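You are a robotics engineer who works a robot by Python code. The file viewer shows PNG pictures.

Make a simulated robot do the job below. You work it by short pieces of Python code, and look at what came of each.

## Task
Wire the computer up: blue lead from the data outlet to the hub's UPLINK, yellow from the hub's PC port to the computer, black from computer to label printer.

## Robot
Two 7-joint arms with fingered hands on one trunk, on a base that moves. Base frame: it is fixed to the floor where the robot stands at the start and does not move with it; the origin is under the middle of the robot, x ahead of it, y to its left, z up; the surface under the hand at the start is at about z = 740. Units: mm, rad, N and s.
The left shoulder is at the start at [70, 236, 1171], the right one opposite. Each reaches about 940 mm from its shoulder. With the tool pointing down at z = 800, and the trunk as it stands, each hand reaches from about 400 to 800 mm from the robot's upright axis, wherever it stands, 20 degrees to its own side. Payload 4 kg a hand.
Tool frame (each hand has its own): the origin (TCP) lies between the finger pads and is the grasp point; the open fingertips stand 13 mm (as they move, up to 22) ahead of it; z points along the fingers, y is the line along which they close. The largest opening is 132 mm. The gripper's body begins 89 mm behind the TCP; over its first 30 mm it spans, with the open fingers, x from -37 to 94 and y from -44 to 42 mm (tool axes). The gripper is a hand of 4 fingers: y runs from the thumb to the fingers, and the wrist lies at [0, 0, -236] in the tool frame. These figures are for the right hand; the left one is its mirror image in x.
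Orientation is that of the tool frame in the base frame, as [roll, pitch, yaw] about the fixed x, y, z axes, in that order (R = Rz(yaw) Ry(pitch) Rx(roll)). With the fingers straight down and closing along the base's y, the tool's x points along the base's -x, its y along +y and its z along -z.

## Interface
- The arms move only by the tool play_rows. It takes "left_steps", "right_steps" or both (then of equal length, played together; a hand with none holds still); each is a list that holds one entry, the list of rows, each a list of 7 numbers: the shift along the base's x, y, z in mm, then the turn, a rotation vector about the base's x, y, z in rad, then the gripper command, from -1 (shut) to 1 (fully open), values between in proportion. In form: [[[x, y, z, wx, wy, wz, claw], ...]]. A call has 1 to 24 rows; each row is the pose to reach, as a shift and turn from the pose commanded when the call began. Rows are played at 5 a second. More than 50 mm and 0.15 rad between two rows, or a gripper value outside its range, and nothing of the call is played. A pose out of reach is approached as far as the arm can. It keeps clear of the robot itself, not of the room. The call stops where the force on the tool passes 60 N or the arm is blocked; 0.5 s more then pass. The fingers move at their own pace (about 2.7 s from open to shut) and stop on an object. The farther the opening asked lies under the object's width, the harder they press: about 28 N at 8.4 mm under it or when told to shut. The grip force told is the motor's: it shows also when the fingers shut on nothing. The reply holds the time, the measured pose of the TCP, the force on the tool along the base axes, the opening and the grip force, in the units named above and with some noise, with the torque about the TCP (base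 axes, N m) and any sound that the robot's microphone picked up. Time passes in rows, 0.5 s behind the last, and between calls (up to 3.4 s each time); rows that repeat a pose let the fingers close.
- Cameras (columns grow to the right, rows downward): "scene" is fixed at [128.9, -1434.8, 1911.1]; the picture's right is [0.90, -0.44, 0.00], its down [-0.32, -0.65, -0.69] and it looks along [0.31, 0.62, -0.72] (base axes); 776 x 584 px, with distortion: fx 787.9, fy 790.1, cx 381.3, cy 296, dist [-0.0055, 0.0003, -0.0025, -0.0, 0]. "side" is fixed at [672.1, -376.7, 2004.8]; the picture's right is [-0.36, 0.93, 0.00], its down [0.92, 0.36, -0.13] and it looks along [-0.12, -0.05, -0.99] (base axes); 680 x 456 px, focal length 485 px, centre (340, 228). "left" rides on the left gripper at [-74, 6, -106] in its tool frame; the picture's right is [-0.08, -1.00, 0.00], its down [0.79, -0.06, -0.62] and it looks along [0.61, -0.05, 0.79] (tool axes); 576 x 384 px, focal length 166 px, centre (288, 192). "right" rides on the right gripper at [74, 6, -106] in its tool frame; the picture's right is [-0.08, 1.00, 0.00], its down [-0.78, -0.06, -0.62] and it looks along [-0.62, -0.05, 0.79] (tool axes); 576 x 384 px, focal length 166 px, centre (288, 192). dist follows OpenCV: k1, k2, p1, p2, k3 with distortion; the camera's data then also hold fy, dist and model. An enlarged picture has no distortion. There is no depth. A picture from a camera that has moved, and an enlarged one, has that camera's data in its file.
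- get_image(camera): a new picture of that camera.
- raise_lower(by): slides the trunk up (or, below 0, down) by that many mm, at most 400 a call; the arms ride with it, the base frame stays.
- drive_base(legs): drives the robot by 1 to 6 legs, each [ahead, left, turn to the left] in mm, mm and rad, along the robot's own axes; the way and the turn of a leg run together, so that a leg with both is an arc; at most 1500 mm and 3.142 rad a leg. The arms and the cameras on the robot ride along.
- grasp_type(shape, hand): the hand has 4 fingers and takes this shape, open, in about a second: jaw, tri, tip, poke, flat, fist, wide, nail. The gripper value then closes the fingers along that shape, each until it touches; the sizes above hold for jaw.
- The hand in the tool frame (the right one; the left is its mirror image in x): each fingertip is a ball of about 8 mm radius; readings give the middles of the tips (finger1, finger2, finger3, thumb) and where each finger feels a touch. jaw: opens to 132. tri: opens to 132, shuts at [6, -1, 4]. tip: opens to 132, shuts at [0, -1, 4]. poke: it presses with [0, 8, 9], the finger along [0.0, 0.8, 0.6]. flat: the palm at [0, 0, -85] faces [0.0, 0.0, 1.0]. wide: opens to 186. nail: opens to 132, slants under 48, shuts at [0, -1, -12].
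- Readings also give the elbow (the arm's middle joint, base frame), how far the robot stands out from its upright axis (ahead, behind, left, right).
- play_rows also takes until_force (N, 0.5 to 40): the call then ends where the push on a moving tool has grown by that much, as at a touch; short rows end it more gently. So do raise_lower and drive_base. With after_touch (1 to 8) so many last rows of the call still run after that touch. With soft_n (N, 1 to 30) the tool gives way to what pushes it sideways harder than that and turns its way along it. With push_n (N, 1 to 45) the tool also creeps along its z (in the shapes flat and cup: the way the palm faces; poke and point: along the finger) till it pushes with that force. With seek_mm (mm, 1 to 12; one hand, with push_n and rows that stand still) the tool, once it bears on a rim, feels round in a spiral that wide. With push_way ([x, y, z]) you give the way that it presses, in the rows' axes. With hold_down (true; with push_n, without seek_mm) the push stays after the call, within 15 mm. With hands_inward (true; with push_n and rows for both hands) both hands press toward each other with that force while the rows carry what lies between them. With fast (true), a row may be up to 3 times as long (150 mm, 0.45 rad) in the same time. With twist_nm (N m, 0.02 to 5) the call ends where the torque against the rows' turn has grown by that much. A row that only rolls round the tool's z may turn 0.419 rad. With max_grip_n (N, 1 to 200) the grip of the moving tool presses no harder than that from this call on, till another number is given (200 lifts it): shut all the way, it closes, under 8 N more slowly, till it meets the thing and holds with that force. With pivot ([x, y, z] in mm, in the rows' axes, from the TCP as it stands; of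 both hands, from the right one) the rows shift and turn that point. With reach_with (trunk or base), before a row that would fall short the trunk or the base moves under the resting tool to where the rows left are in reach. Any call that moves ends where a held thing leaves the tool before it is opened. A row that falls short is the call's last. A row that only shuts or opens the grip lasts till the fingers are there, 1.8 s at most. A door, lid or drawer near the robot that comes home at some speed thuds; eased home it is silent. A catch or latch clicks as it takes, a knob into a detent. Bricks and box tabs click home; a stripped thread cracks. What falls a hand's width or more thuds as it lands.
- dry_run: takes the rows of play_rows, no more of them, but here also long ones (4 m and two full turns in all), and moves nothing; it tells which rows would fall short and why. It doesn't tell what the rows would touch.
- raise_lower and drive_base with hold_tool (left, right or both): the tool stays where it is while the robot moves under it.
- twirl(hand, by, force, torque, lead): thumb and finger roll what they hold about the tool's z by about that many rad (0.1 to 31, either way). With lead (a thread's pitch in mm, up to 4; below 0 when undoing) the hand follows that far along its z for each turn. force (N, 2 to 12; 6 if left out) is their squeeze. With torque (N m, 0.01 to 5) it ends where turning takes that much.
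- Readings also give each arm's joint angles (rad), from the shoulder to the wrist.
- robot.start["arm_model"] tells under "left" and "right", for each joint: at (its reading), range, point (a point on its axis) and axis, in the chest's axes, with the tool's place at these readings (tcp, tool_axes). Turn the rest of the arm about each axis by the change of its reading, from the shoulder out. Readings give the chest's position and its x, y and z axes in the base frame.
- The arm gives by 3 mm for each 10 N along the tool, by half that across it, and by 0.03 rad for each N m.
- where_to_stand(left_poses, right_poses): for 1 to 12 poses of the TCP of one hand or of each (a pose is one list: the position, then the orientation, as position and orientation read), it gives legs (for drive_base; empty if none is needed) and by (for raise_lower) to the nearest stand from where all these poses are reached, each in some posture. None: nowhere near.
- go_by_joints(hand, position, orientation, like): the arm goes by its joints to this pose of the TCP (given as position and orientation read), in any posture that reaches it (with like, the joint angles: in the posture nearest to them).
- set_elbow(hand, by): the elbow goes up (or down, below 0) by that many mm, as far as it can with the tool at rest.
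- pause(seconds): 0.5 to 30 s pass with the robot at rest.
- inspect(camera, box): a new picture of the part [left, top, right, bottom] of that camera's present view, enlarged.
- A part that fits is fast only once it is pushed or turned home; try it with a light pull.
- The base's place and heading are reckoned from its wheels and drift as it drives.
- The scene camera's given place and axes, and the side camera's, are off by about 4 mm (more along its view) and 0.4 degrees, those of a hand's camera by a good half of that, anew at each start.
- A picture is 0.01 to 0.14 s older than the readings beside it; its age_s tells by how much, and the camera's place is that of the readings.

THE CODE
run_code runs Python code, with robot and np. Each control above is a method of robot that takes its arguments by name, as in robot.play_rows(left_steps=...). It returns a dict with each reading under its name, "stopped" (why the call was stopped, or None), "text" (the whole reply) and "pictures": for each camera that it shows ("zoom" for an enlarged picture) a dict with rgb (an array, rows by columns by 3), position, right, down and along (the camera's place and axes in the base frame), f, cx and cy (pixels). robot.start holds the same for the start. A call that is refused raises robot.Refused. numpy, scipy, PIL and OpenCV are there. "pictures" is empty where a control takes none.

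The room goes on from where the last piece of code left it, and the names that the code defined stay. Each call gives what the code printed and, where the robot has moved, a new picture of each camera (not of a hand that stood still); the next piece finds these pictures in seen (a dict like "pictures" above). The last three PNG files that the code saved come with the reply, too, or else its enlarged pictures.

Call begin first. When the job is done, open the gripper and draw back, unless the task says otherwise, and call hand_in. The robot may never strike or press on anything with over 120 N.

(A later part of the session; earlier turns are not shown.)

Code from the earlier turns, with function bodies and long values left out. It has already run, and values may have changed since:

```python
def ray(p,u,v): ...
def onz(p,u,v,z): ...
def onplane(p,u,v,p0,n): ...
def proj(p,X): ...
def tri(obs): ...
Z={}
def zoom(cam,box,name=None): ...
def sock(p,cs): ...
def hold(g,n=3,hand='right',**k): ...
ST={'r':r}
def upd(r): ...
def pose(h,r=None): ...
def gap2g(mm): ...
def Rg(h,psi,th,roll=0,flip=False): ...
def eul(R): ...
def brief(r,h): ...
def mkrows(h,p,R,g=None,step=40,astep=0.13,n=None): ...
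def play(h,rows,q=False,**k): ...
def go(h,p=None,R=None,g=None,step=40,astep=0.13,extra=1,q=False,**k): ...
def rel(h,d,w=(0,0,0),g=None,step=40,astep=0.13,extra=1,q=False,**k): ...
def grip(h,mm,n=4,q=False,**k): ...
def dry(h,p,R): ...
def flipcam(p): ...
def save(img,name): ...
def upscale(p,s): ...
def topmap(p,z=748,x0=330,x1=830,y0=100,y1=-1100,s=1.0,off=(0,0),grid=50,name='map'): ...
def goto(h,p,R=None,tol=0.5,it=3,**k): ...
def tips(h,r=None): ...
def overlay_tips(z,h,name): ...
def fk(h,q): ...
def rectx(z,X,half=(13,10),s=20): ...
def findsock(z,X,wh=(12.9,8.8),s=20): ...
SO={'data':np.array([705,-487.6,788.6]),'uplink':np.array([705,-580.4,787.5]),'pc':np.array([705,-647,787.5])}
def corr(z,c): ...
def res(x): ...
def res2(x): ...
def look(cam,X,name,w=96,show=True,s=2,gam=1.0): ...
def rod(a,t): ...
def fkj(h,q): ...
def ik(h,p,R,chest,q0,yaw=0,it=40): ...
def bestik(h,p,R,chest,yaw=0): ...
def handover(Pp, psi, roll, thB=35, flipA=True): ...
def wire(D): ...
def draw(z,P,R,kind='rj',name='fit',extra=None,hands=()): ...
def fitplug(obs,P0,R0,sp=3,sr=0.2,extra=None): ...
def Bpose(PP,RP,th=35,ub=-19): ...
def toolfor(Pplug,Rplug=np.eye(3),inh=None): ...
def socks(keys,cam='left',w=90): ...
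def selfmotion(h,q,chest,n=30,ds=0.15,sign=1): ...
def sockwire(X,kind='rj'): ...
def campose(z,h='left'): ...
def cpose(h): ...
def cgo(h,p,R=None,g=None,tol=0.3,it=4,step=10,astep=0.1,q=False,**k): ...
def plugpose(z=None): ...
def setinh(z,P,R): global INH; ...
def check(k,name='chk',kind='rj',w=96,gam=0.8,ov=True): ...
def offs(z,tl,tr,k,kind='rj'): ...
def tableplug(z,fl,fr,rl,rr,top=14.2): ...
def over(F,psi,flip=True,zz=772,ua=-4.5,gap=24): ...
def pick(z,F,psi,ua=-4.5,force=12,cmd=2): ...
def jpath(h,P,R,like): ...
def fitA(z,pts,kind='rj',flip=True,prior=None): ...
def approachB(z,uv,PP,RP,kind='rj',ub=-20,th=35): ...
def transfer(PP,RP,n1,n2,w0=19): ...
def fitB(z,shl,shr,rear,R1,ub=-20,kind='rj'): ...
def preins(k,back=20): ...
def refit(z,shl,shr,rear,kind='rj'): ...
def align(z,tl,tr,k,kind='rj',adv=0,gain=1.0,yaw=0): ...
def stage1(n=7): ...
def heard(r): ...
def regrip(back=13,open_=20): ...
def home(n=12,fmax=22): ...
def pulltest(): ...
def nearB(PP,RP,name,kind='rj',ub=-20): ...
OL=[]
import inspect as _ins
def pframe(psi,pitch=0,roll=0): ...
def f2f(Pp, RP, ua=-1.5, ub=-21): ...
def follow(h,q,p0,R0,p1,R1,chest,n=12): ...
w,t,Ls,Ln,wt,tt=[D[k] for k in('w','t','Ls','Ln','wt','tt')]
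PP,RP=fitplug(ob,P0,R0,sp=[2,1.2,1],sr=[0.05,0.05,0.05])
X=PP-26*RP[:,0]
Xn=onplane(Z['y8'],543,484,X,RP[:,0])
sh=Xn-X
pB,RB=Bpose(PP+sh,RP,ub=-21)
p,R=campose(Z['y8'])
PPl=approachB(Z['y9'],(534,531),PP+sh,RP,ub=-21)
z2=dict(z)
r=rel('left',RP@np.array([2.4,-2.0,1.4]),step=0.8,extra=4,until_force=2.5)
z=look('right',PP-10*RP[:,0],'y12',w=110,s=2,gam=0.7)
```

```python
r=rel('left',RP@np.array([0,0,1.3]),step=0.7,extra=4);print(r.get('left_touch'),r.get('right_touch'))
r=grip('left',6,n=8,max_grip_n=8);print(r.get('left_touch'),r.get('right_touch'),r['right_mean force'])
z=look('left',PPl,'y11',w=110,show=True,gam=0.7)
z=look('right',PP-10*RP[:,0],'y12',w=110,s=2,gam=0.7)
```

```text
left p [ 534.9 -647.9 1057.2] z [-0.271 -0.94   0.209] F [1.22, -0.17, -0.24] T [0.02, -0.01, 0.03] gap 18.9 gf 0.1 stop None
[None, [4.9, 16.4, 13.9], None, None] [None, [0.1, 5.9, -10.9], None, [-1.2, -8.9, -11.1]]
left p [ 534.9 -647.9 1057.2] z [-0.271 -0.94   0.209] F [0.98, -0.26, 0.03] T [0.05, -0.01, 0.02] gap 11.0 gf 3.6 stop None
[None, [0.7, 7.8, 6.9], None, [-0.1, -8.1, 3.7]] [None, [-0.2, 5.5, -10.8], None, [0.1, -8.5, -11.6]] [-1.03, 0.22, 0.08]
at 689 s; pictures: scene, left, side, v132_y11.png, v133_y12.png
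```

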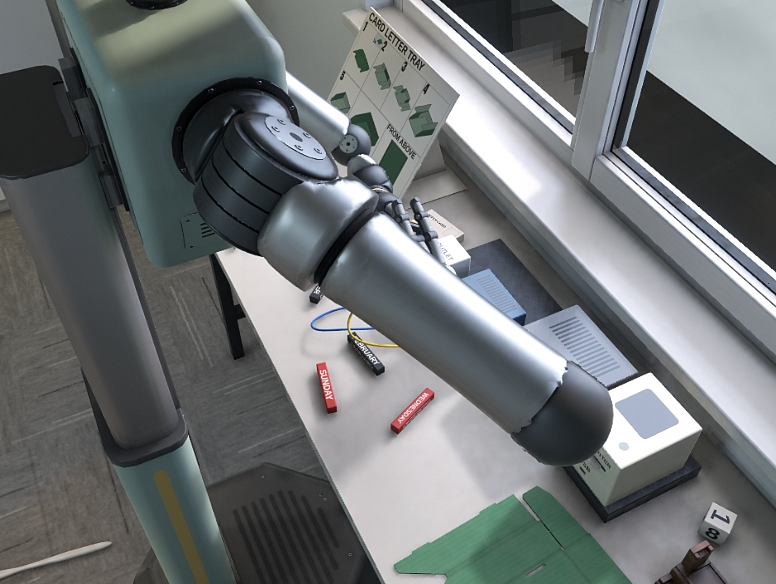

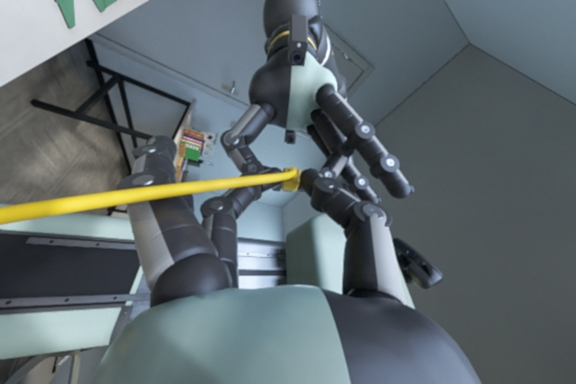

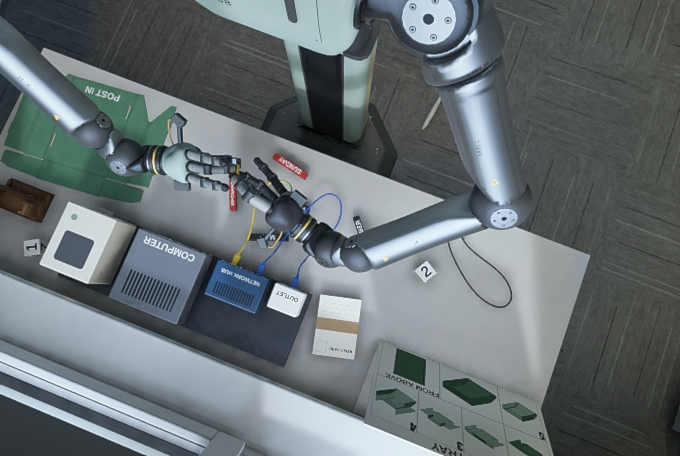

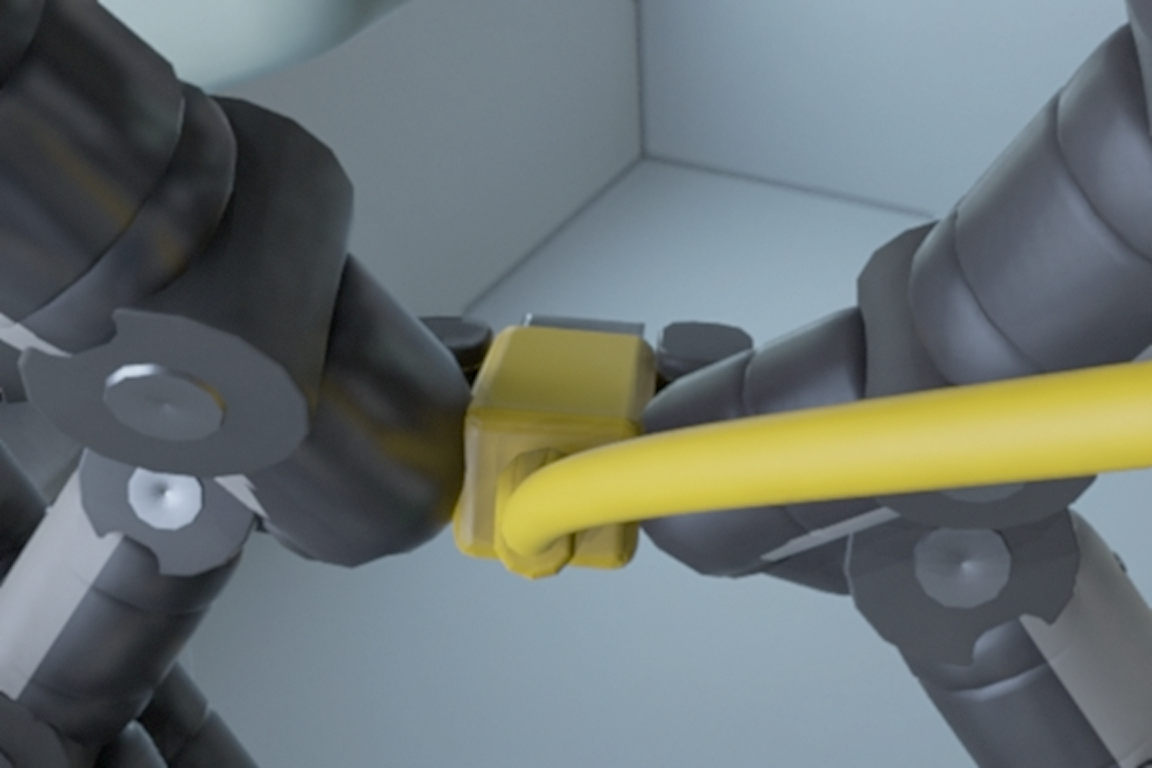

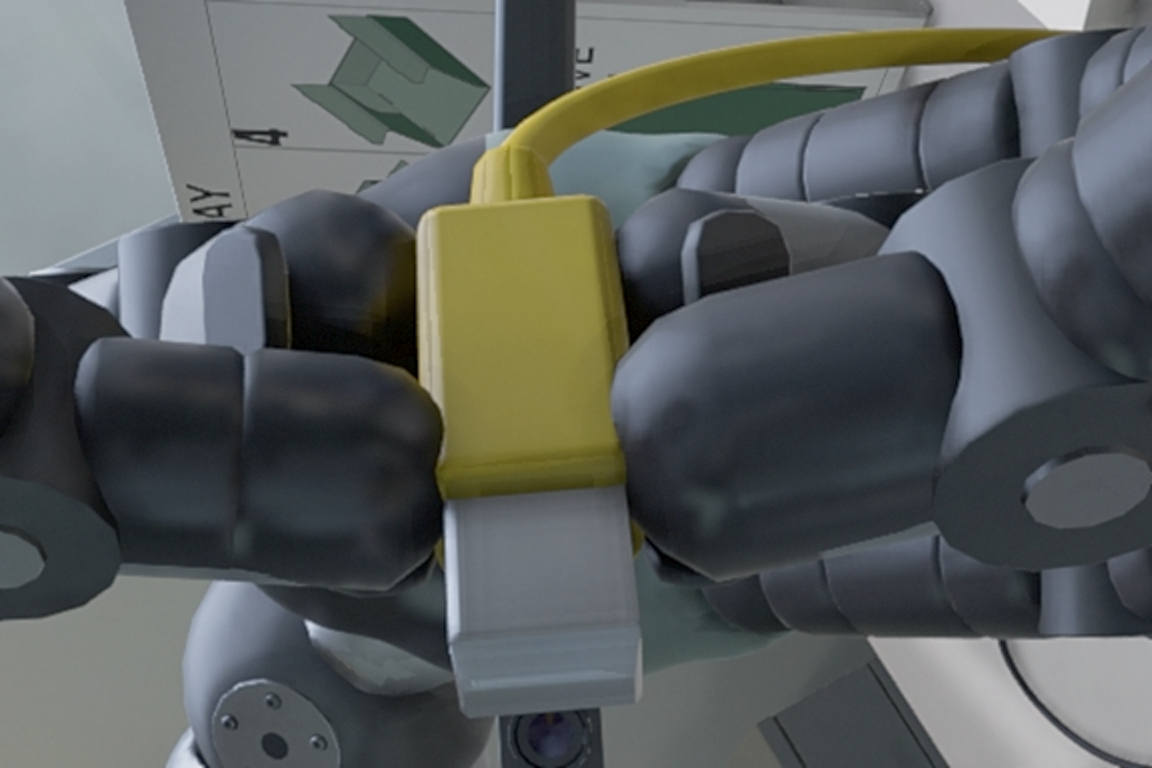

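```python
r=grip('left',0,n=6,max_grip_n=20);print(r.get('left_touch'),r['left_fingertips'])
r=grip('right',24,n=5);print(r.get('left_touch'),r['left_finger_gap'],r.get('right_touch'))
r=rel('right',4*RP[:,0]-4*RP[:,2],step=2,until_force=4,q=True,extra=3)
z=look('right',PP-10*RP[:,0],'y13',w=110,s=2,gam=0.7)
r=rel('right',10*RP[:,0]-35*RP[:,2],step=6,until_force=4,q=True,extra=2);print(r.get('left_touch'),r['left_finger_gap'])
z=look('left',PPl,'y14',w=96,gam=0.8)
```

```text
left p [ 534.8 -648.  1057.2] z [-0.271 -0.94   0.209] F [0.56, -0.28, -0.08] T [0.05, 0.0, -0.02] gap 10.8 gf 9.0 stop None
[None, [0.6, 7.2, 6.2], None, [-0.4, -7.3, 2.8]] [[-22.8, 78.1, 3.1], [0.3, 12.4, 5.5], [22.4, 79.0, 3.7], [-0.2, -14.7, 3.4]]
right p [ 518.8 -649.1 1067.1] z [-0.262  0.962  0.08 ] F [-0.04, 0.01, -0.05] T [0.01, 0.03, -0.02] gap 24.9 gf 0.1 stop None
[None, [0.7, 6.3, 4.2], None, [-0.1, -6.8, 4.7]] 10.3 None
[None, [-0.5, 6.6, 5.2], None, [0.0, -6.8, 4.0]] 11.0
at 696 s; pictures: scene, right, side, v134_y13.png, v135_y14.png
```

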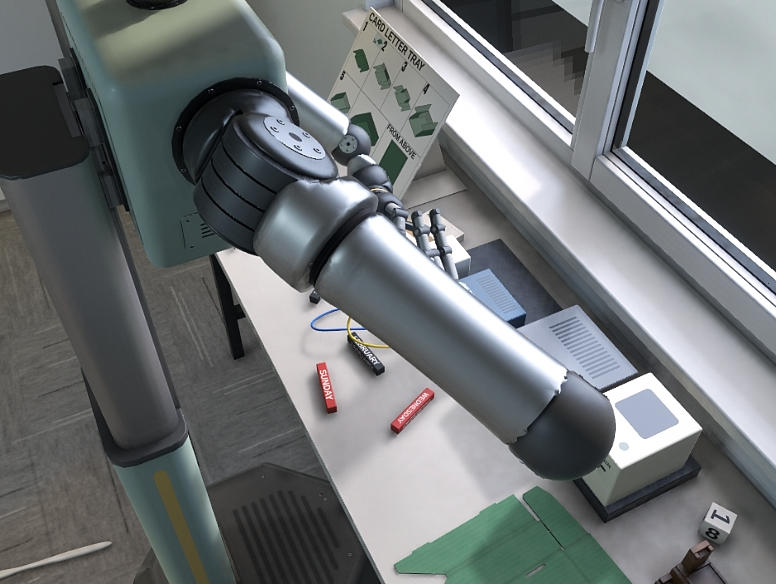

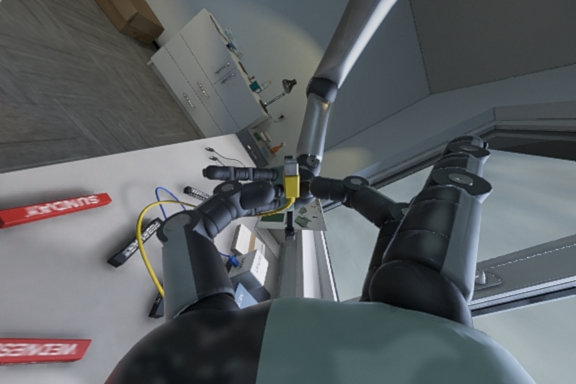

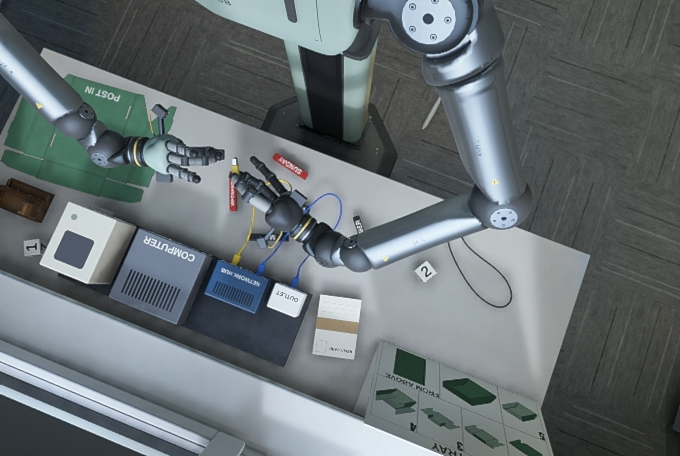

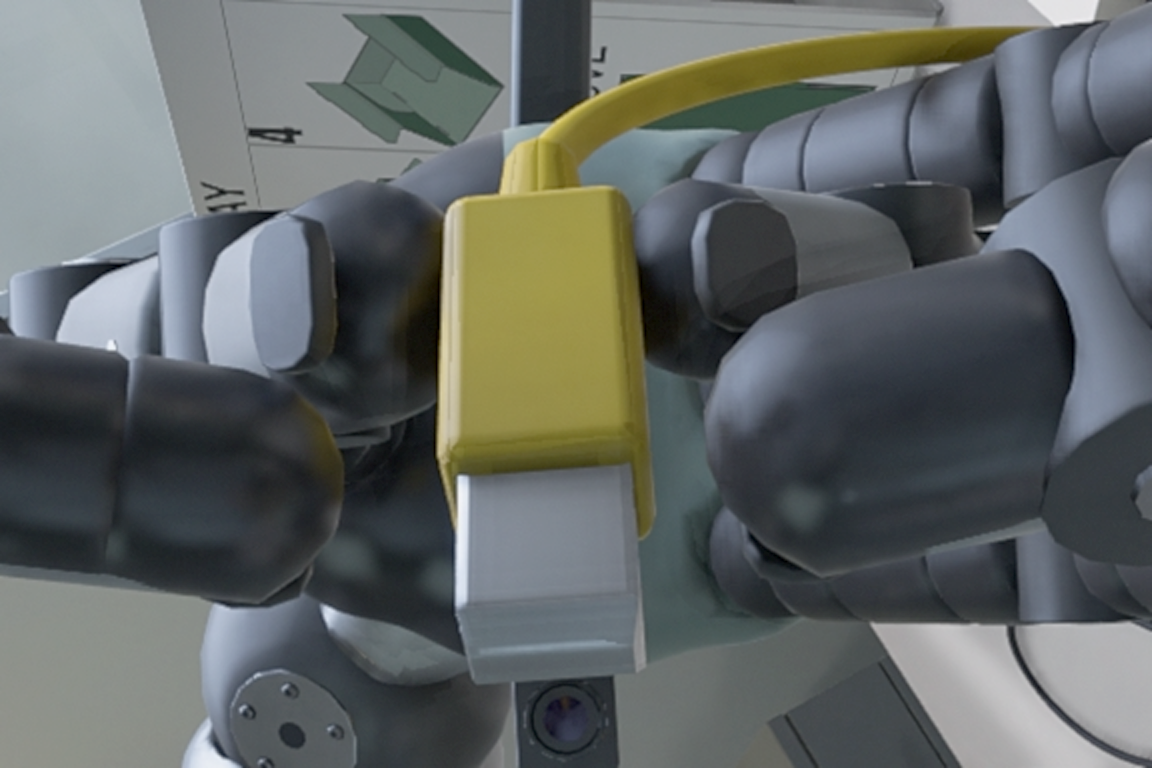

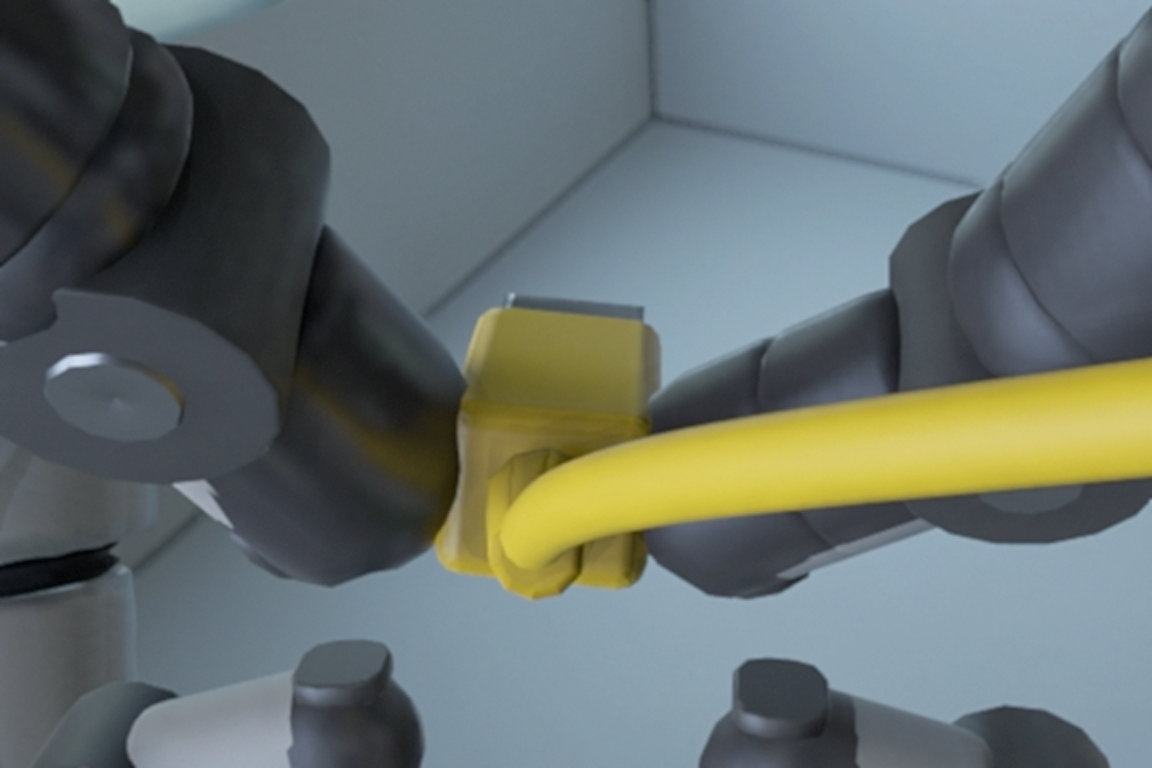

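```python
z=Z['y13']
ob=[(z,(0,w,-t),(457,475)),(z,(0,-w,-t),(631,464)),(z,(Ls,w,-t),(456,606)),(z,(Ls,-w,-t),(636,593)),(z,(-25.6,7.1,-5.6),(446,201)),(z,(-25.6,-7.1,-5.6),(627,187)),(z,(Ln,wt,tt),(473,684)),(z,(Ln,-wt,tt),(636,673))]
P1,R1=fitplug(ob,PP,RP,sp=[2,2,1.5],sr=[0.05,0.08,0.08])
P2,R2=fitB(Z['y14'],(506,293),(644,306),(541,501),R1,ub=-22)
draw(Z['y14'],P2,R2,hands=['left'])
print(ST['r']['left_grasp_force'],ST['r']['left_fingertips'])
r=rel('right',[0,-120,0],step=30,q=True)
dry('right',[600,-985,1085],Rg('right',90,0))
r=go('right',[560,-900,1085],Rg('right',30,0),step=30,until_force=6,q=True)
r=go('right',[600,-985,1085],Rg('right',90,0),step=30,until_force=6)
print(r['left_grasp_force'],r['left_finger_gap'],r['right_joint angles'])
```

```text
fit rms mm 0.21800000000000003 shift [ 1.129  1.327 -2.121] turn deg [2.782 1.19  2.475]
fit rms mm 0.07800000000000001 shift [ 0.06   1.287 -2.865] turn deg [-0.069  0.907 -1.468]
INH [16.032 -2.365 19.494] 37.4
9.0 [[-23.6, 76.6, 4.4], [0.3, 12.4, 5.5], [22.4, 79.0, 3.7], [0.4, -13.6, 2.9]]
every row is in reach
right fingertips at the last pose, as now bent (base frame): [[499.0, -1009.0, 1097.0], [581.0, -986.0, 1096.0], [501.0, -963.0, 1095.0], [623.0, -986.0, 1098.0]]
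right p [ 600.2 -984.  1085.5] z [-0.007  0.004 -1.   ] F [-0.5, 0.5, -0.2] T [0.03, -0.02, 0.01] gap 25.1 gf 0.1 stop None
9.5 11.0 [1.913, 1.25, -2.129, 2.213, -1.321, -0.047, -0.646]
at 707 s; pictures: scene, right, side, v136_fit.png
```

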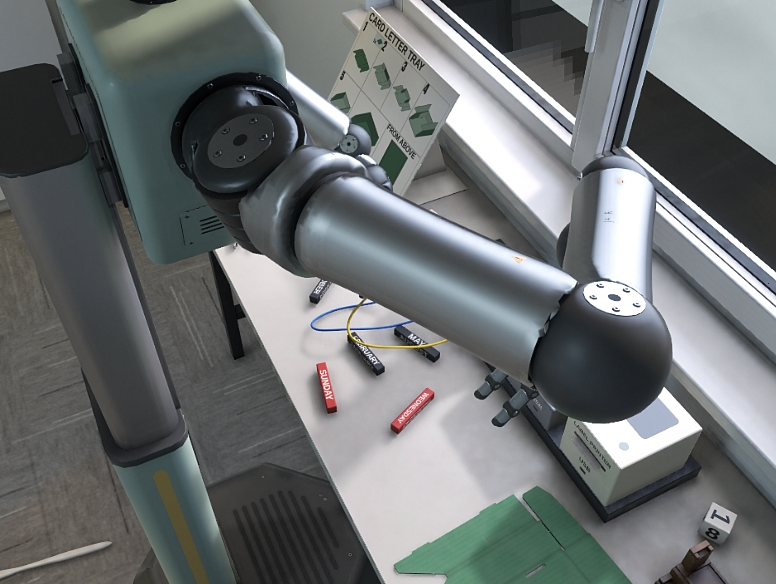

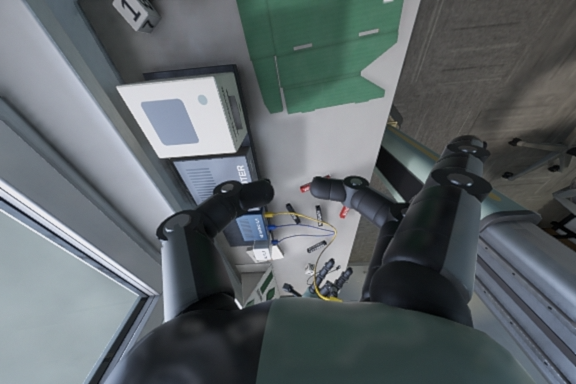

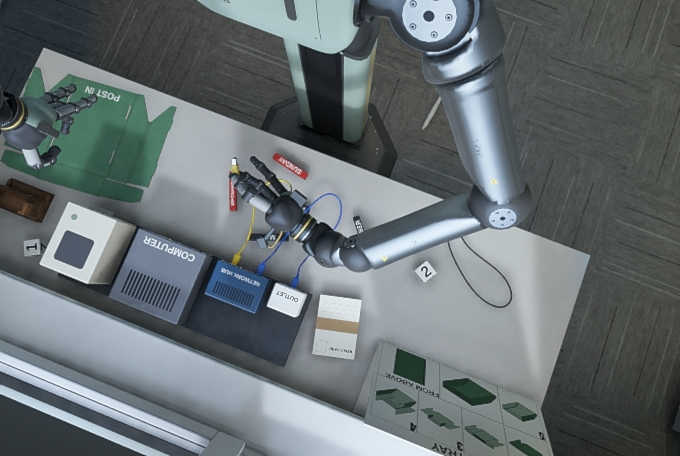

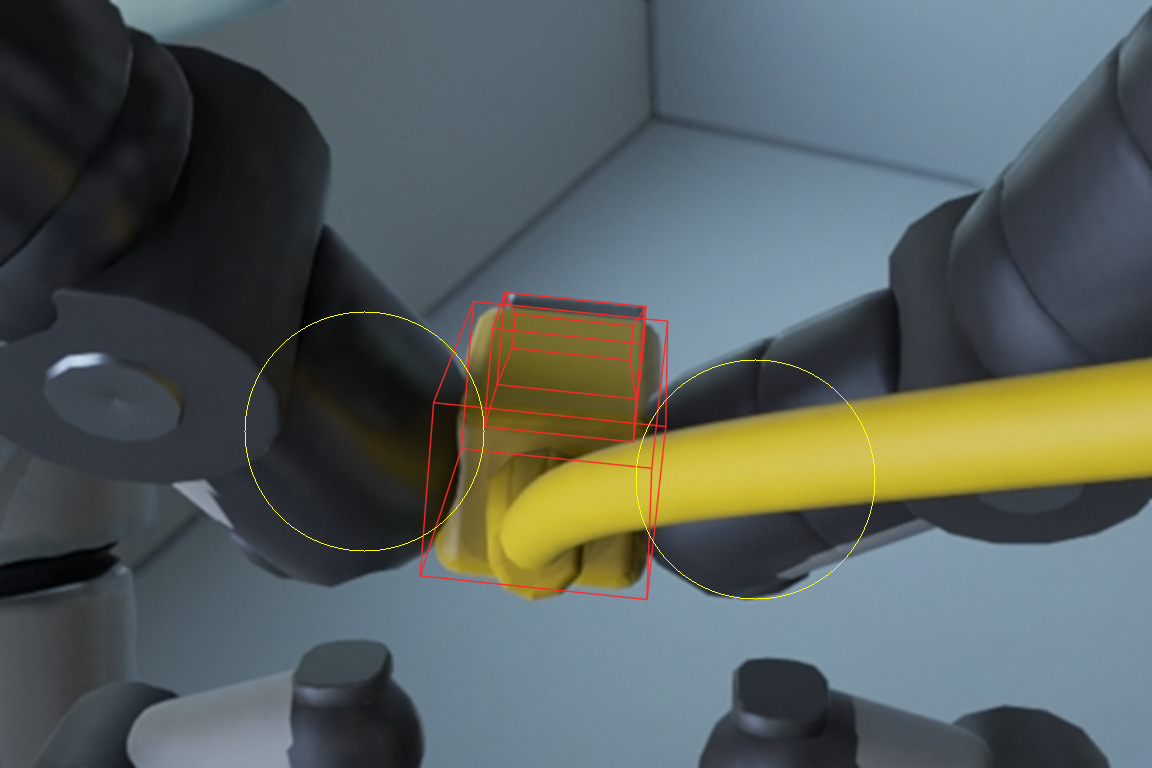

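```python
p,R=cpose('left');Pn,Rn=plugpose()
z=look('side',Pn,'sd',w=70,s=2,show=True,gam=0.8)
z=look('left',Pn,'y15',w=96,gam=0.8)
print(ST['r']['left_touch'],ST['r']['left_grasp_force'])
```

```text
[None, [0.0, 7.5, 4.1], None, [-0.4, -7.0, 3.8]] 9.5
at 712 s; pictures: v137_sd.png, v138_y15.png
```

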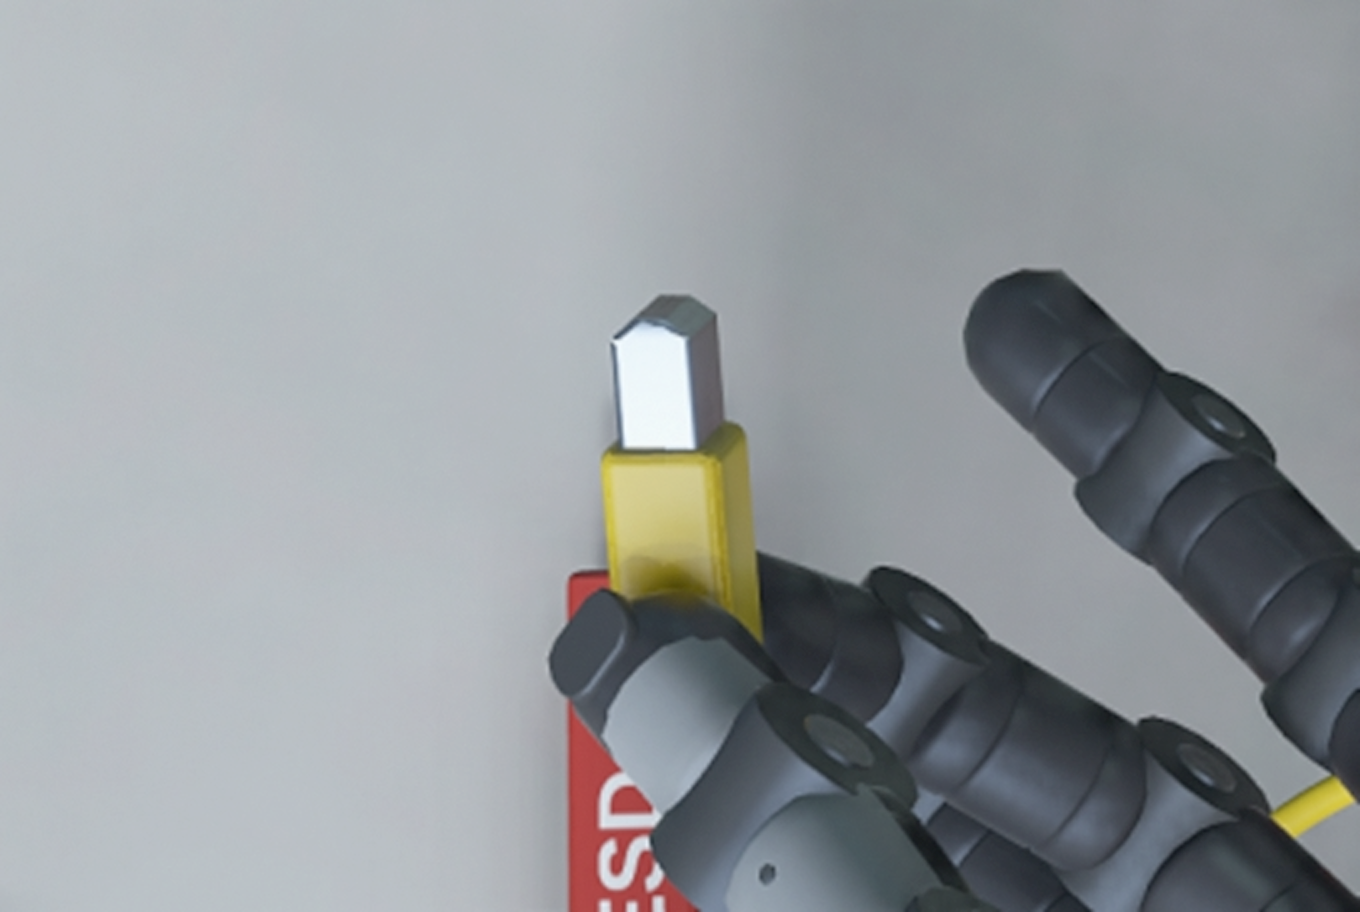

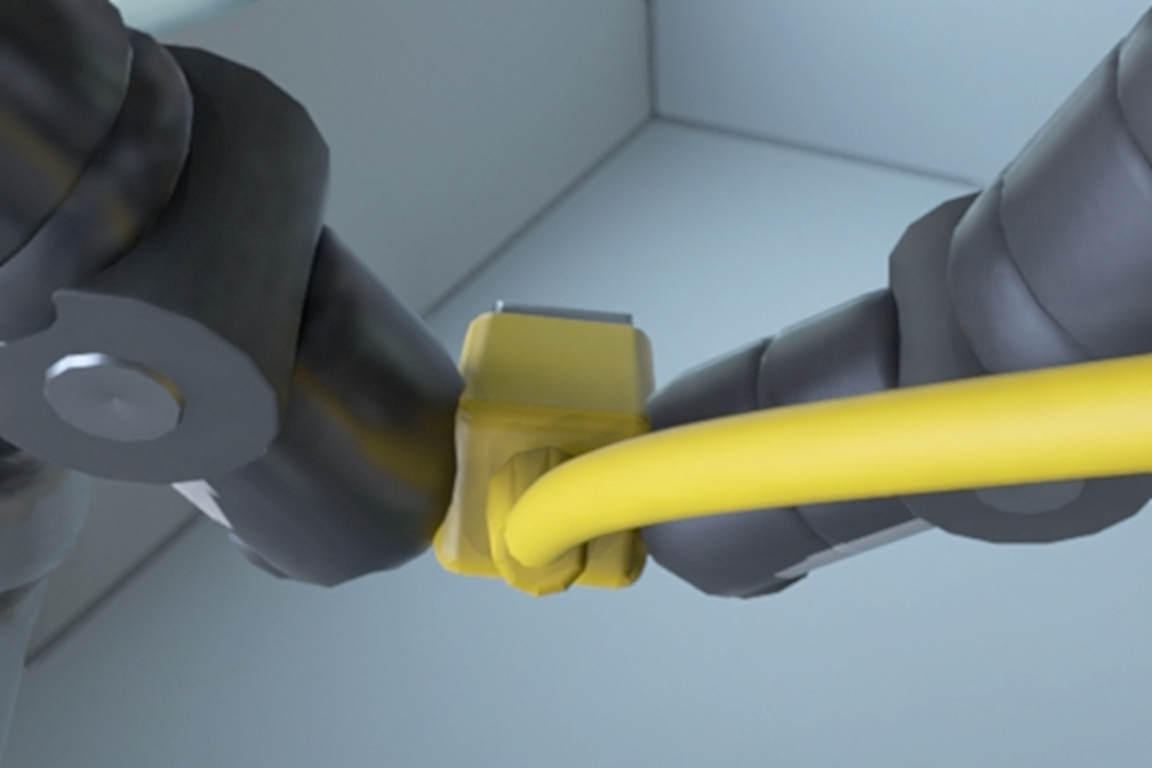

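```python
refit(Z['y15'],(496,301),(633,314),(541,501))
for Pq,Rq in (([550,-660,1060],pframe(270,15,65)),([590,-660,1030],pframe(320,5,30)),([620,-650,1000],pframe(360,0,0))):
    p,R=toolfor(Pq,Rq)
    r=go('left',p,R,step=10,astep=0.07,until_force=3,extra=1);print(r.get('left_touch'),r['left_joint angles'])
    if r['stopped']: break
z=check('lan','t1')
```

```text
fit rms mm 0.08800000000000001 shift [ 0.025  0.551 -0.569] turn deg [-0.126  1.296  1.182]
INH [15.714 -2.942 19.934] 38.6
left p [ 543.4 -634.9 1055.1] z [ 0.683 -0.7   -0.209] F [-0.3, -0.3, 0.0] T [-0.01, 0.0, -0.01] gap 11.0 gf 8.5 stop None
[None, [0.2, 6.4, 4.2], None, [0.8, -7.2, 3.8]] [-0.243, 0.831, -1.11, 2.253, 0.436, -0.101, -2.491]
left p [ 568.8 -647.  1033.2] z [ 0.741 -0.179 -0.647] F [1.0, -0.2, 0.2] T [-0.02, 0.01, 0.0] gap 11.4 gf 9.3 stop None
[None, [-0.6, 6.6, 4.2], None, [-0.3, -7.9, 3.5]] [-0.281, 0.14, -1.201, 2.246, 1.335, -0.693, -2.869]
left p [ 574.  -647.6 1027.7] z [ 0.728 -0.142 -0.671] F [-0.1, -0.4, -0.9] T [0.0, -0.04, -0.01] gap 11.4 gf 8.6 stop None
   > left hand out of reach, approached as far as the arm can: row 4 (row 4: the arm would meet the robot's body; short by 4.0 mm and 0.087 rad)
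[None, [-0.9, 6.6, 4.1], None, [-0.3, -7.4, 3.8]] [-0.215, 0.108, -1.229, 2.204, 1.447, -0.728, -2.751]
red [(403, 235), (614, 255), (473, 536)] green [(1357, 2160), (1381, 2232)]
plug [ 599.84  -658.692 1025.302] axes [ 21.787 -11.965 -30.381] socket [ 711.2 -744.8  788.4]
at 726 s; pictures: scene, left, side, v139_t1.png
```

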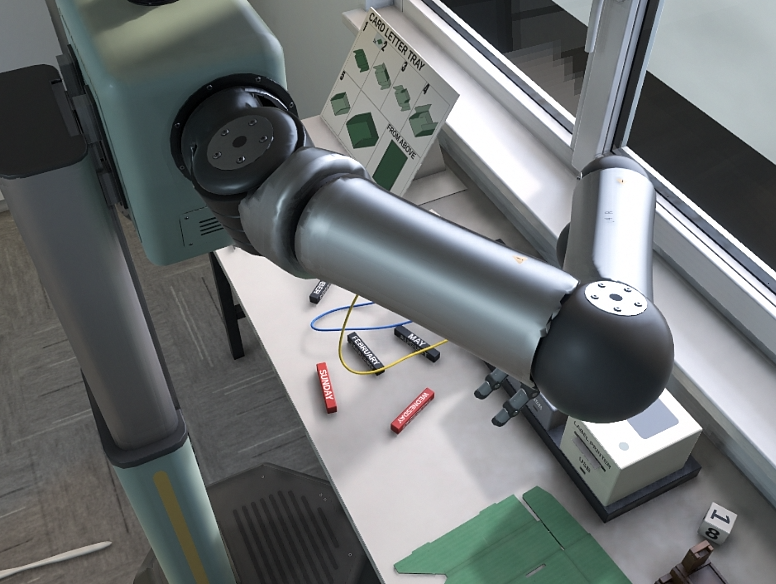

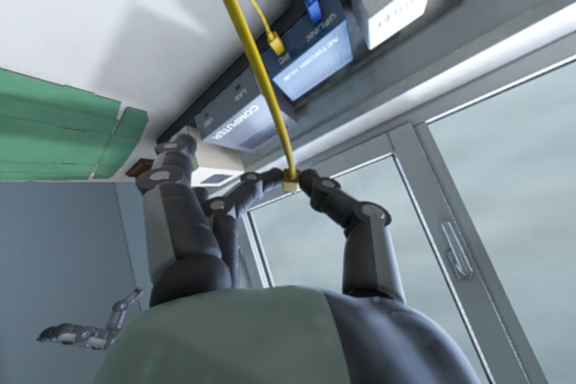

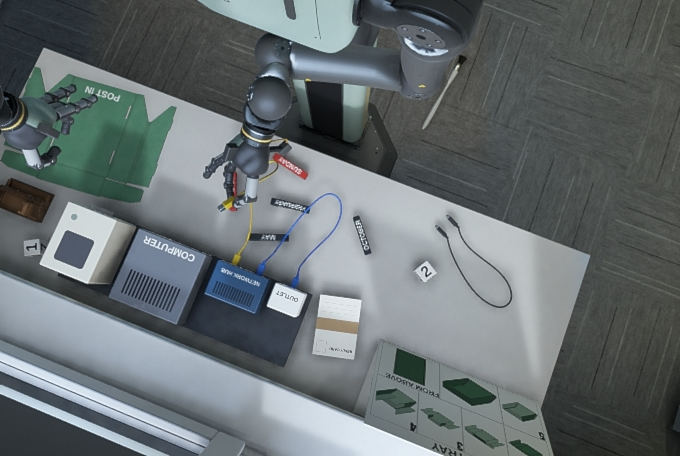

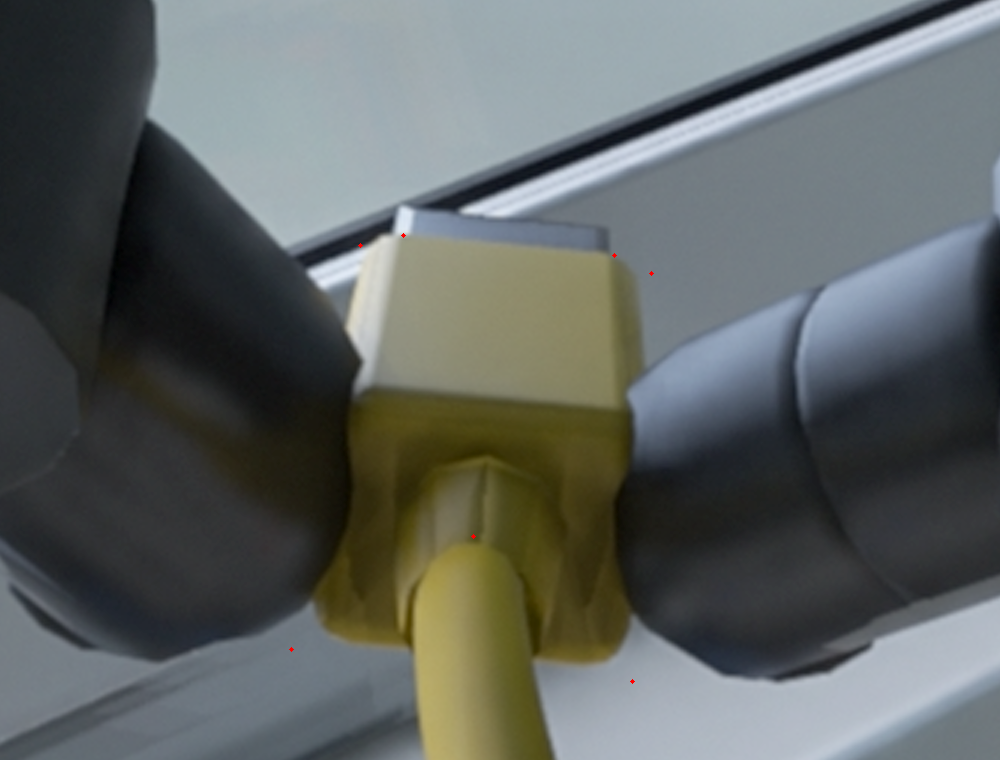

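```python
refit(Z['t1'],(398,205),(609,228),(480,524))
p,R=cpose('left')
r=rel('left',[55,10,-45],step=10,until_force=3,q=True)
p,R=toolfor([665,-640,965])
r=go('left',p,R,step=10,astep=0.07,until_force=3,extra=1);print(r.get('left_touch'),r['left_joint angles'])
r=upd(robot.drive_base(legs=[[0,-103,0]],until_force=4));print(r['stopped'],r['robot x, y, heading'],r['left_position'])
r=upd(robot.raise_lower(by=-80,until_force=4));print(r['stopped'],r['chest position'],r['left_position'])
r=rel('left',[0,0,0],extra=3)
z=check('lan','t2')
save(socks(['lan']),'so')
```

```text
fit rms mm 0.018 shift [0.002 0.267 1.297] turn deg [ 0.861 -1.593  1.121]
INH [16.525 -3.153 18.908] 37.0
left p [ 640.  -641.9  971.2] z [ 0.6   -0.081 -0.796] F [-0.1, 0.5, -0.6] T [-0.03, -0.02, 0.0] gap 11.4 gf 9.3 stop None
[None, [0.2, 7.0, 4.2], None, [0.2, -7.0, 3.5]] [-0.197, -0.101, -0.883, 1.977, 1.267, -0.934, -2.171]
None [212.0, -732.8, -0.001] [638.9, -746.1, 971.5]
None [216.1, -736.1, 1362.6] [639.5, -746.4, 892.5]
left p [ 639.7 -746.4  892.5] z [ 0.599 -0.08  -0.796] F [-0.26, -0.05, -0.36] T [-0.01, -0.02, -0.01] gap 11.0 gf 9.1 stop None
red [(403, 234), (614, 256), (485, 552)] green [(282, 1389), (272, 1489)]
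plug [ 665.269 -745.698  887.696] axes [-0.019  0.063 -0.001] socket [ 711.2 -744.8  788.4]
lan [ 711.2   -749.428  788.234] [12.93  8.88] 0.46
at 741 s; pictures: scene, right, left, side, v140_t2.png, v141_so.png
```

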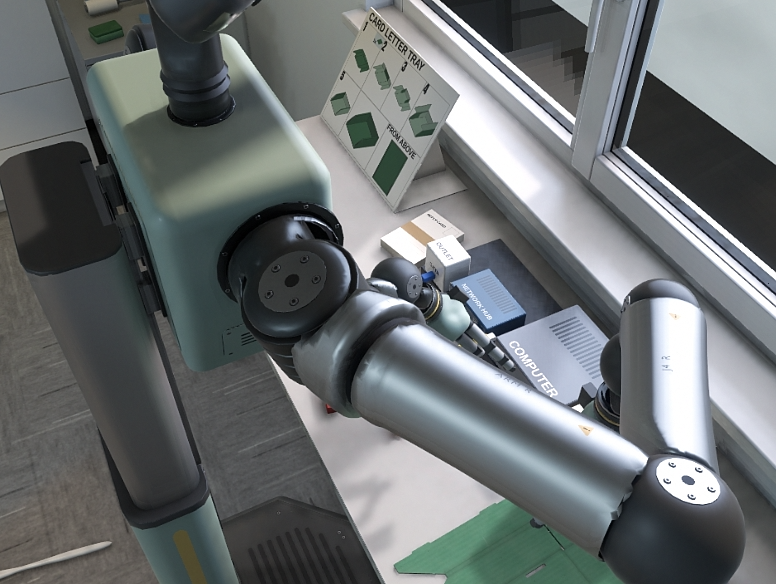

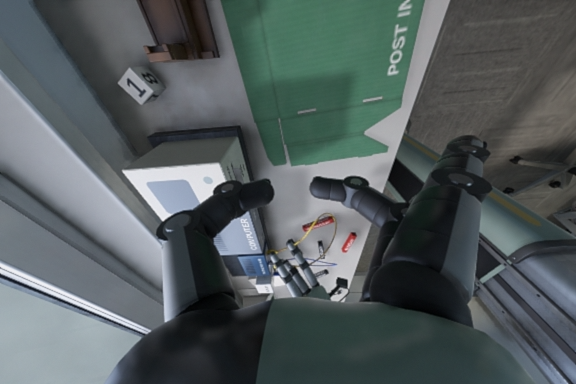

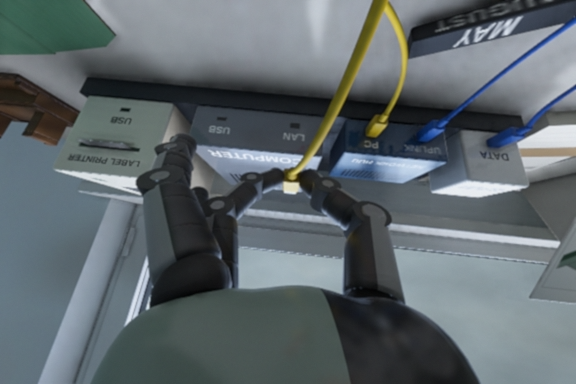

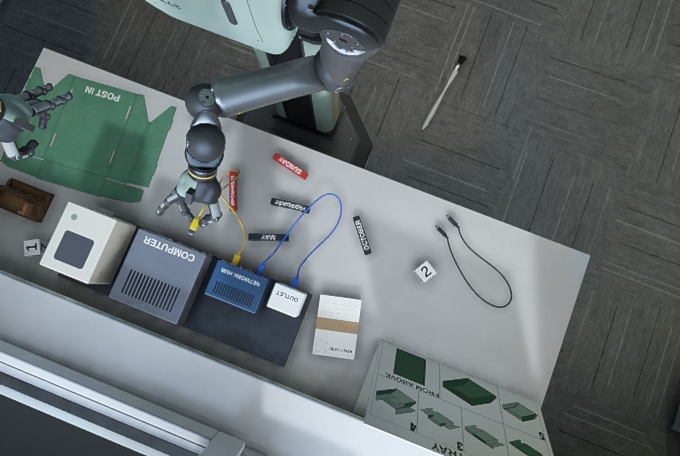

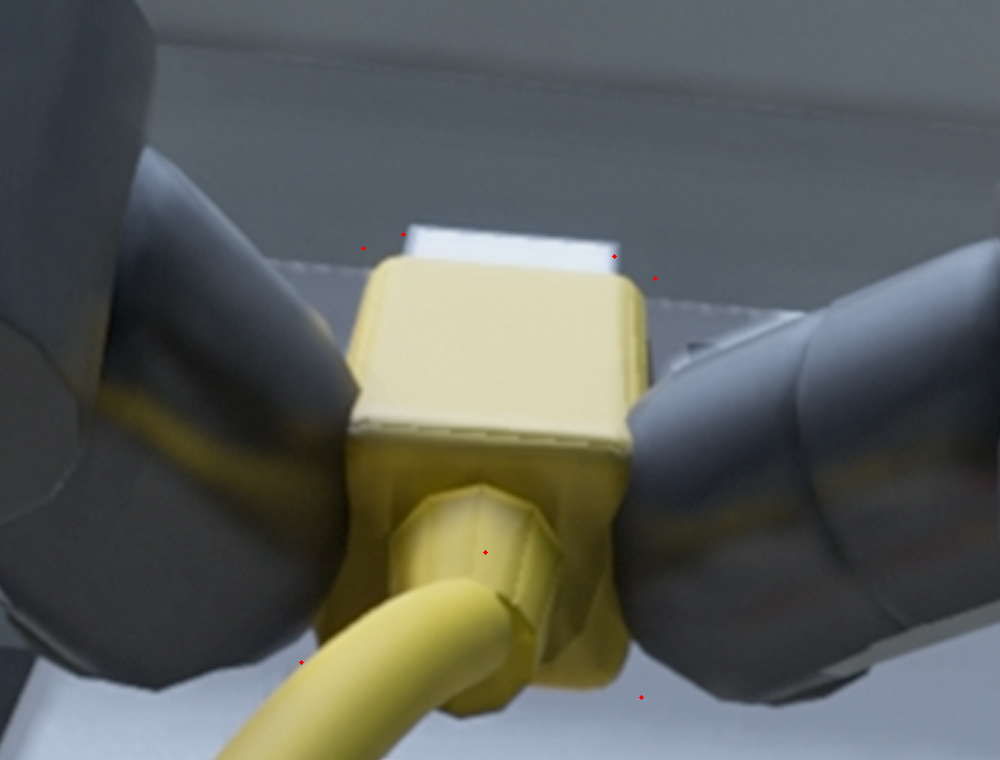

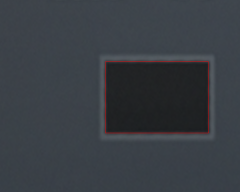

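```python
refit(Z['t2'],(409,224),(620,243),(477,552))
SO['lan']=np.array([711.2,-749.4,788.2])
p,R=toolfor([672,-755,825]);r=go('left',p,R,step=6,until_force=3,extra=3)
im=socks(['lan']);save(im,'so')
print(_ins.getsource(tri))
o=[x for x in OL if x['k']=='lan'][-2:]
print(tri([(x['z'],x['uv']) for x in o]) if True else '')
```

```text
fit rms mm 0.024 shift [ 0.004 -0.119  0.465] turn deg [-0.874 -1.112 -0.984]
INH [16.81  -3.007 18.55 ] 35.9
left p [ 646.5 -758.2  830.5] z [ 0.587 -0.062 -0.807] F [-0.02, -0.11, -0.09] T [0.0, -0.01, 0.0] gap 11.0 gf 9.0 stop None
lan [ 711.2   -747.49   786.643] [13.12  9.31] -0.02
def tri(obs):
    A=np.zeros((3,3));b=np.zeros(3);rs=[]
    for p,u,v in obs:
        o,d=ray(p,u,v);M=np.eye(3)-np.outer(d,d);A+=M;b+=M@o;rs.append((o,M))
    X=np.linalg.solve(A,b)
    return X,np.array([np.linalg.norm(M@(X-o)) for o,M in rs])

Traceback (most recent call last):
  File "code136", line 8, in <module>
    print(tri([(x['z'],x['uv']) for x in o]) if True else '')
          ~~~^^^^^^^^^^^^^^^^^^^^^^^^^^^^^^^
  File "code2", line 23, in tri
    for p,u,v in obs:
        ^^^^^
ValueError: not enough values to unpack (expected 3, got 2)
at 744 s; pictures: scene, left, side, v142_so.png
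```

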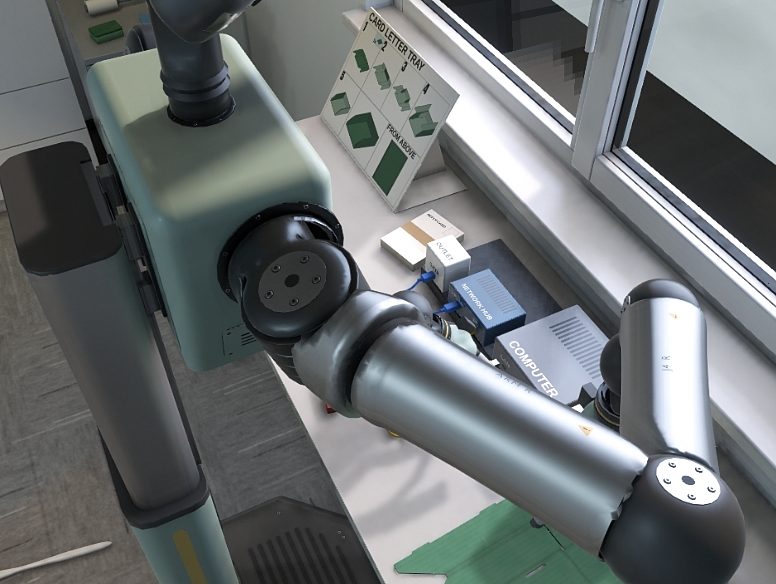

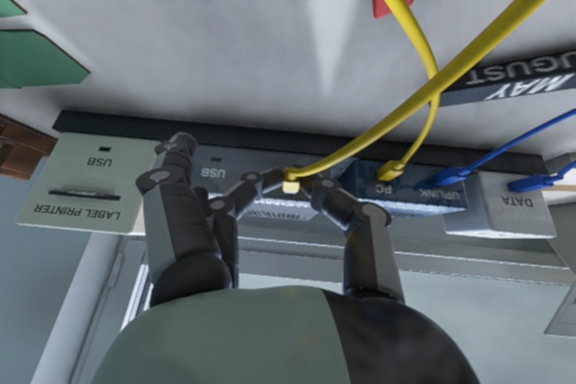

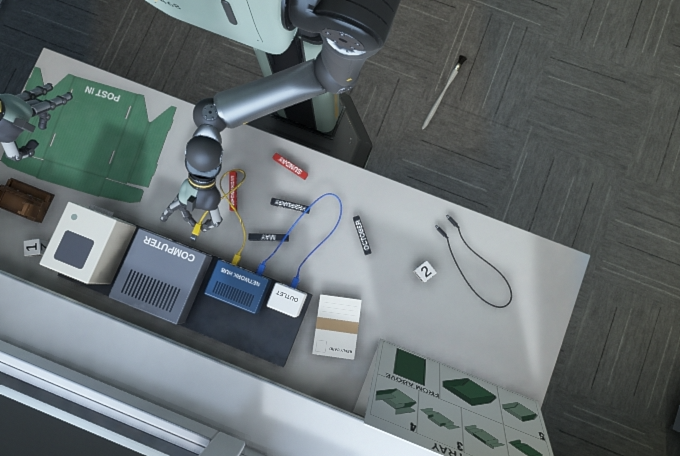

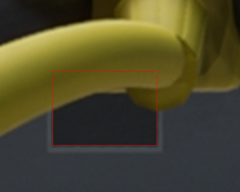

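```python
SO['lan']=np.array([711.2,-748.3,787.5])
r=preins('lan',back=22)
z=check('lan','t3')
```

```text
left p [ 663.1 -750.7  792.5] z [ 0.586 -0.062 -0.808] F [-0.13, 0.14, -0.22] T [0.01, 0.01, 0.0] gap 11.6 gf 9.2 stop None
red [(403, 234), (615, 254), (472, 562)] green [(399, 166), (387, 309)]
plug [ 688.799 -748.845  786.955] axes [-0.02   0.039  0.091] socket [ 711.2 -748.3  787.5]
at 748 s; pictures: scene, left, side, v143_t3.png
```

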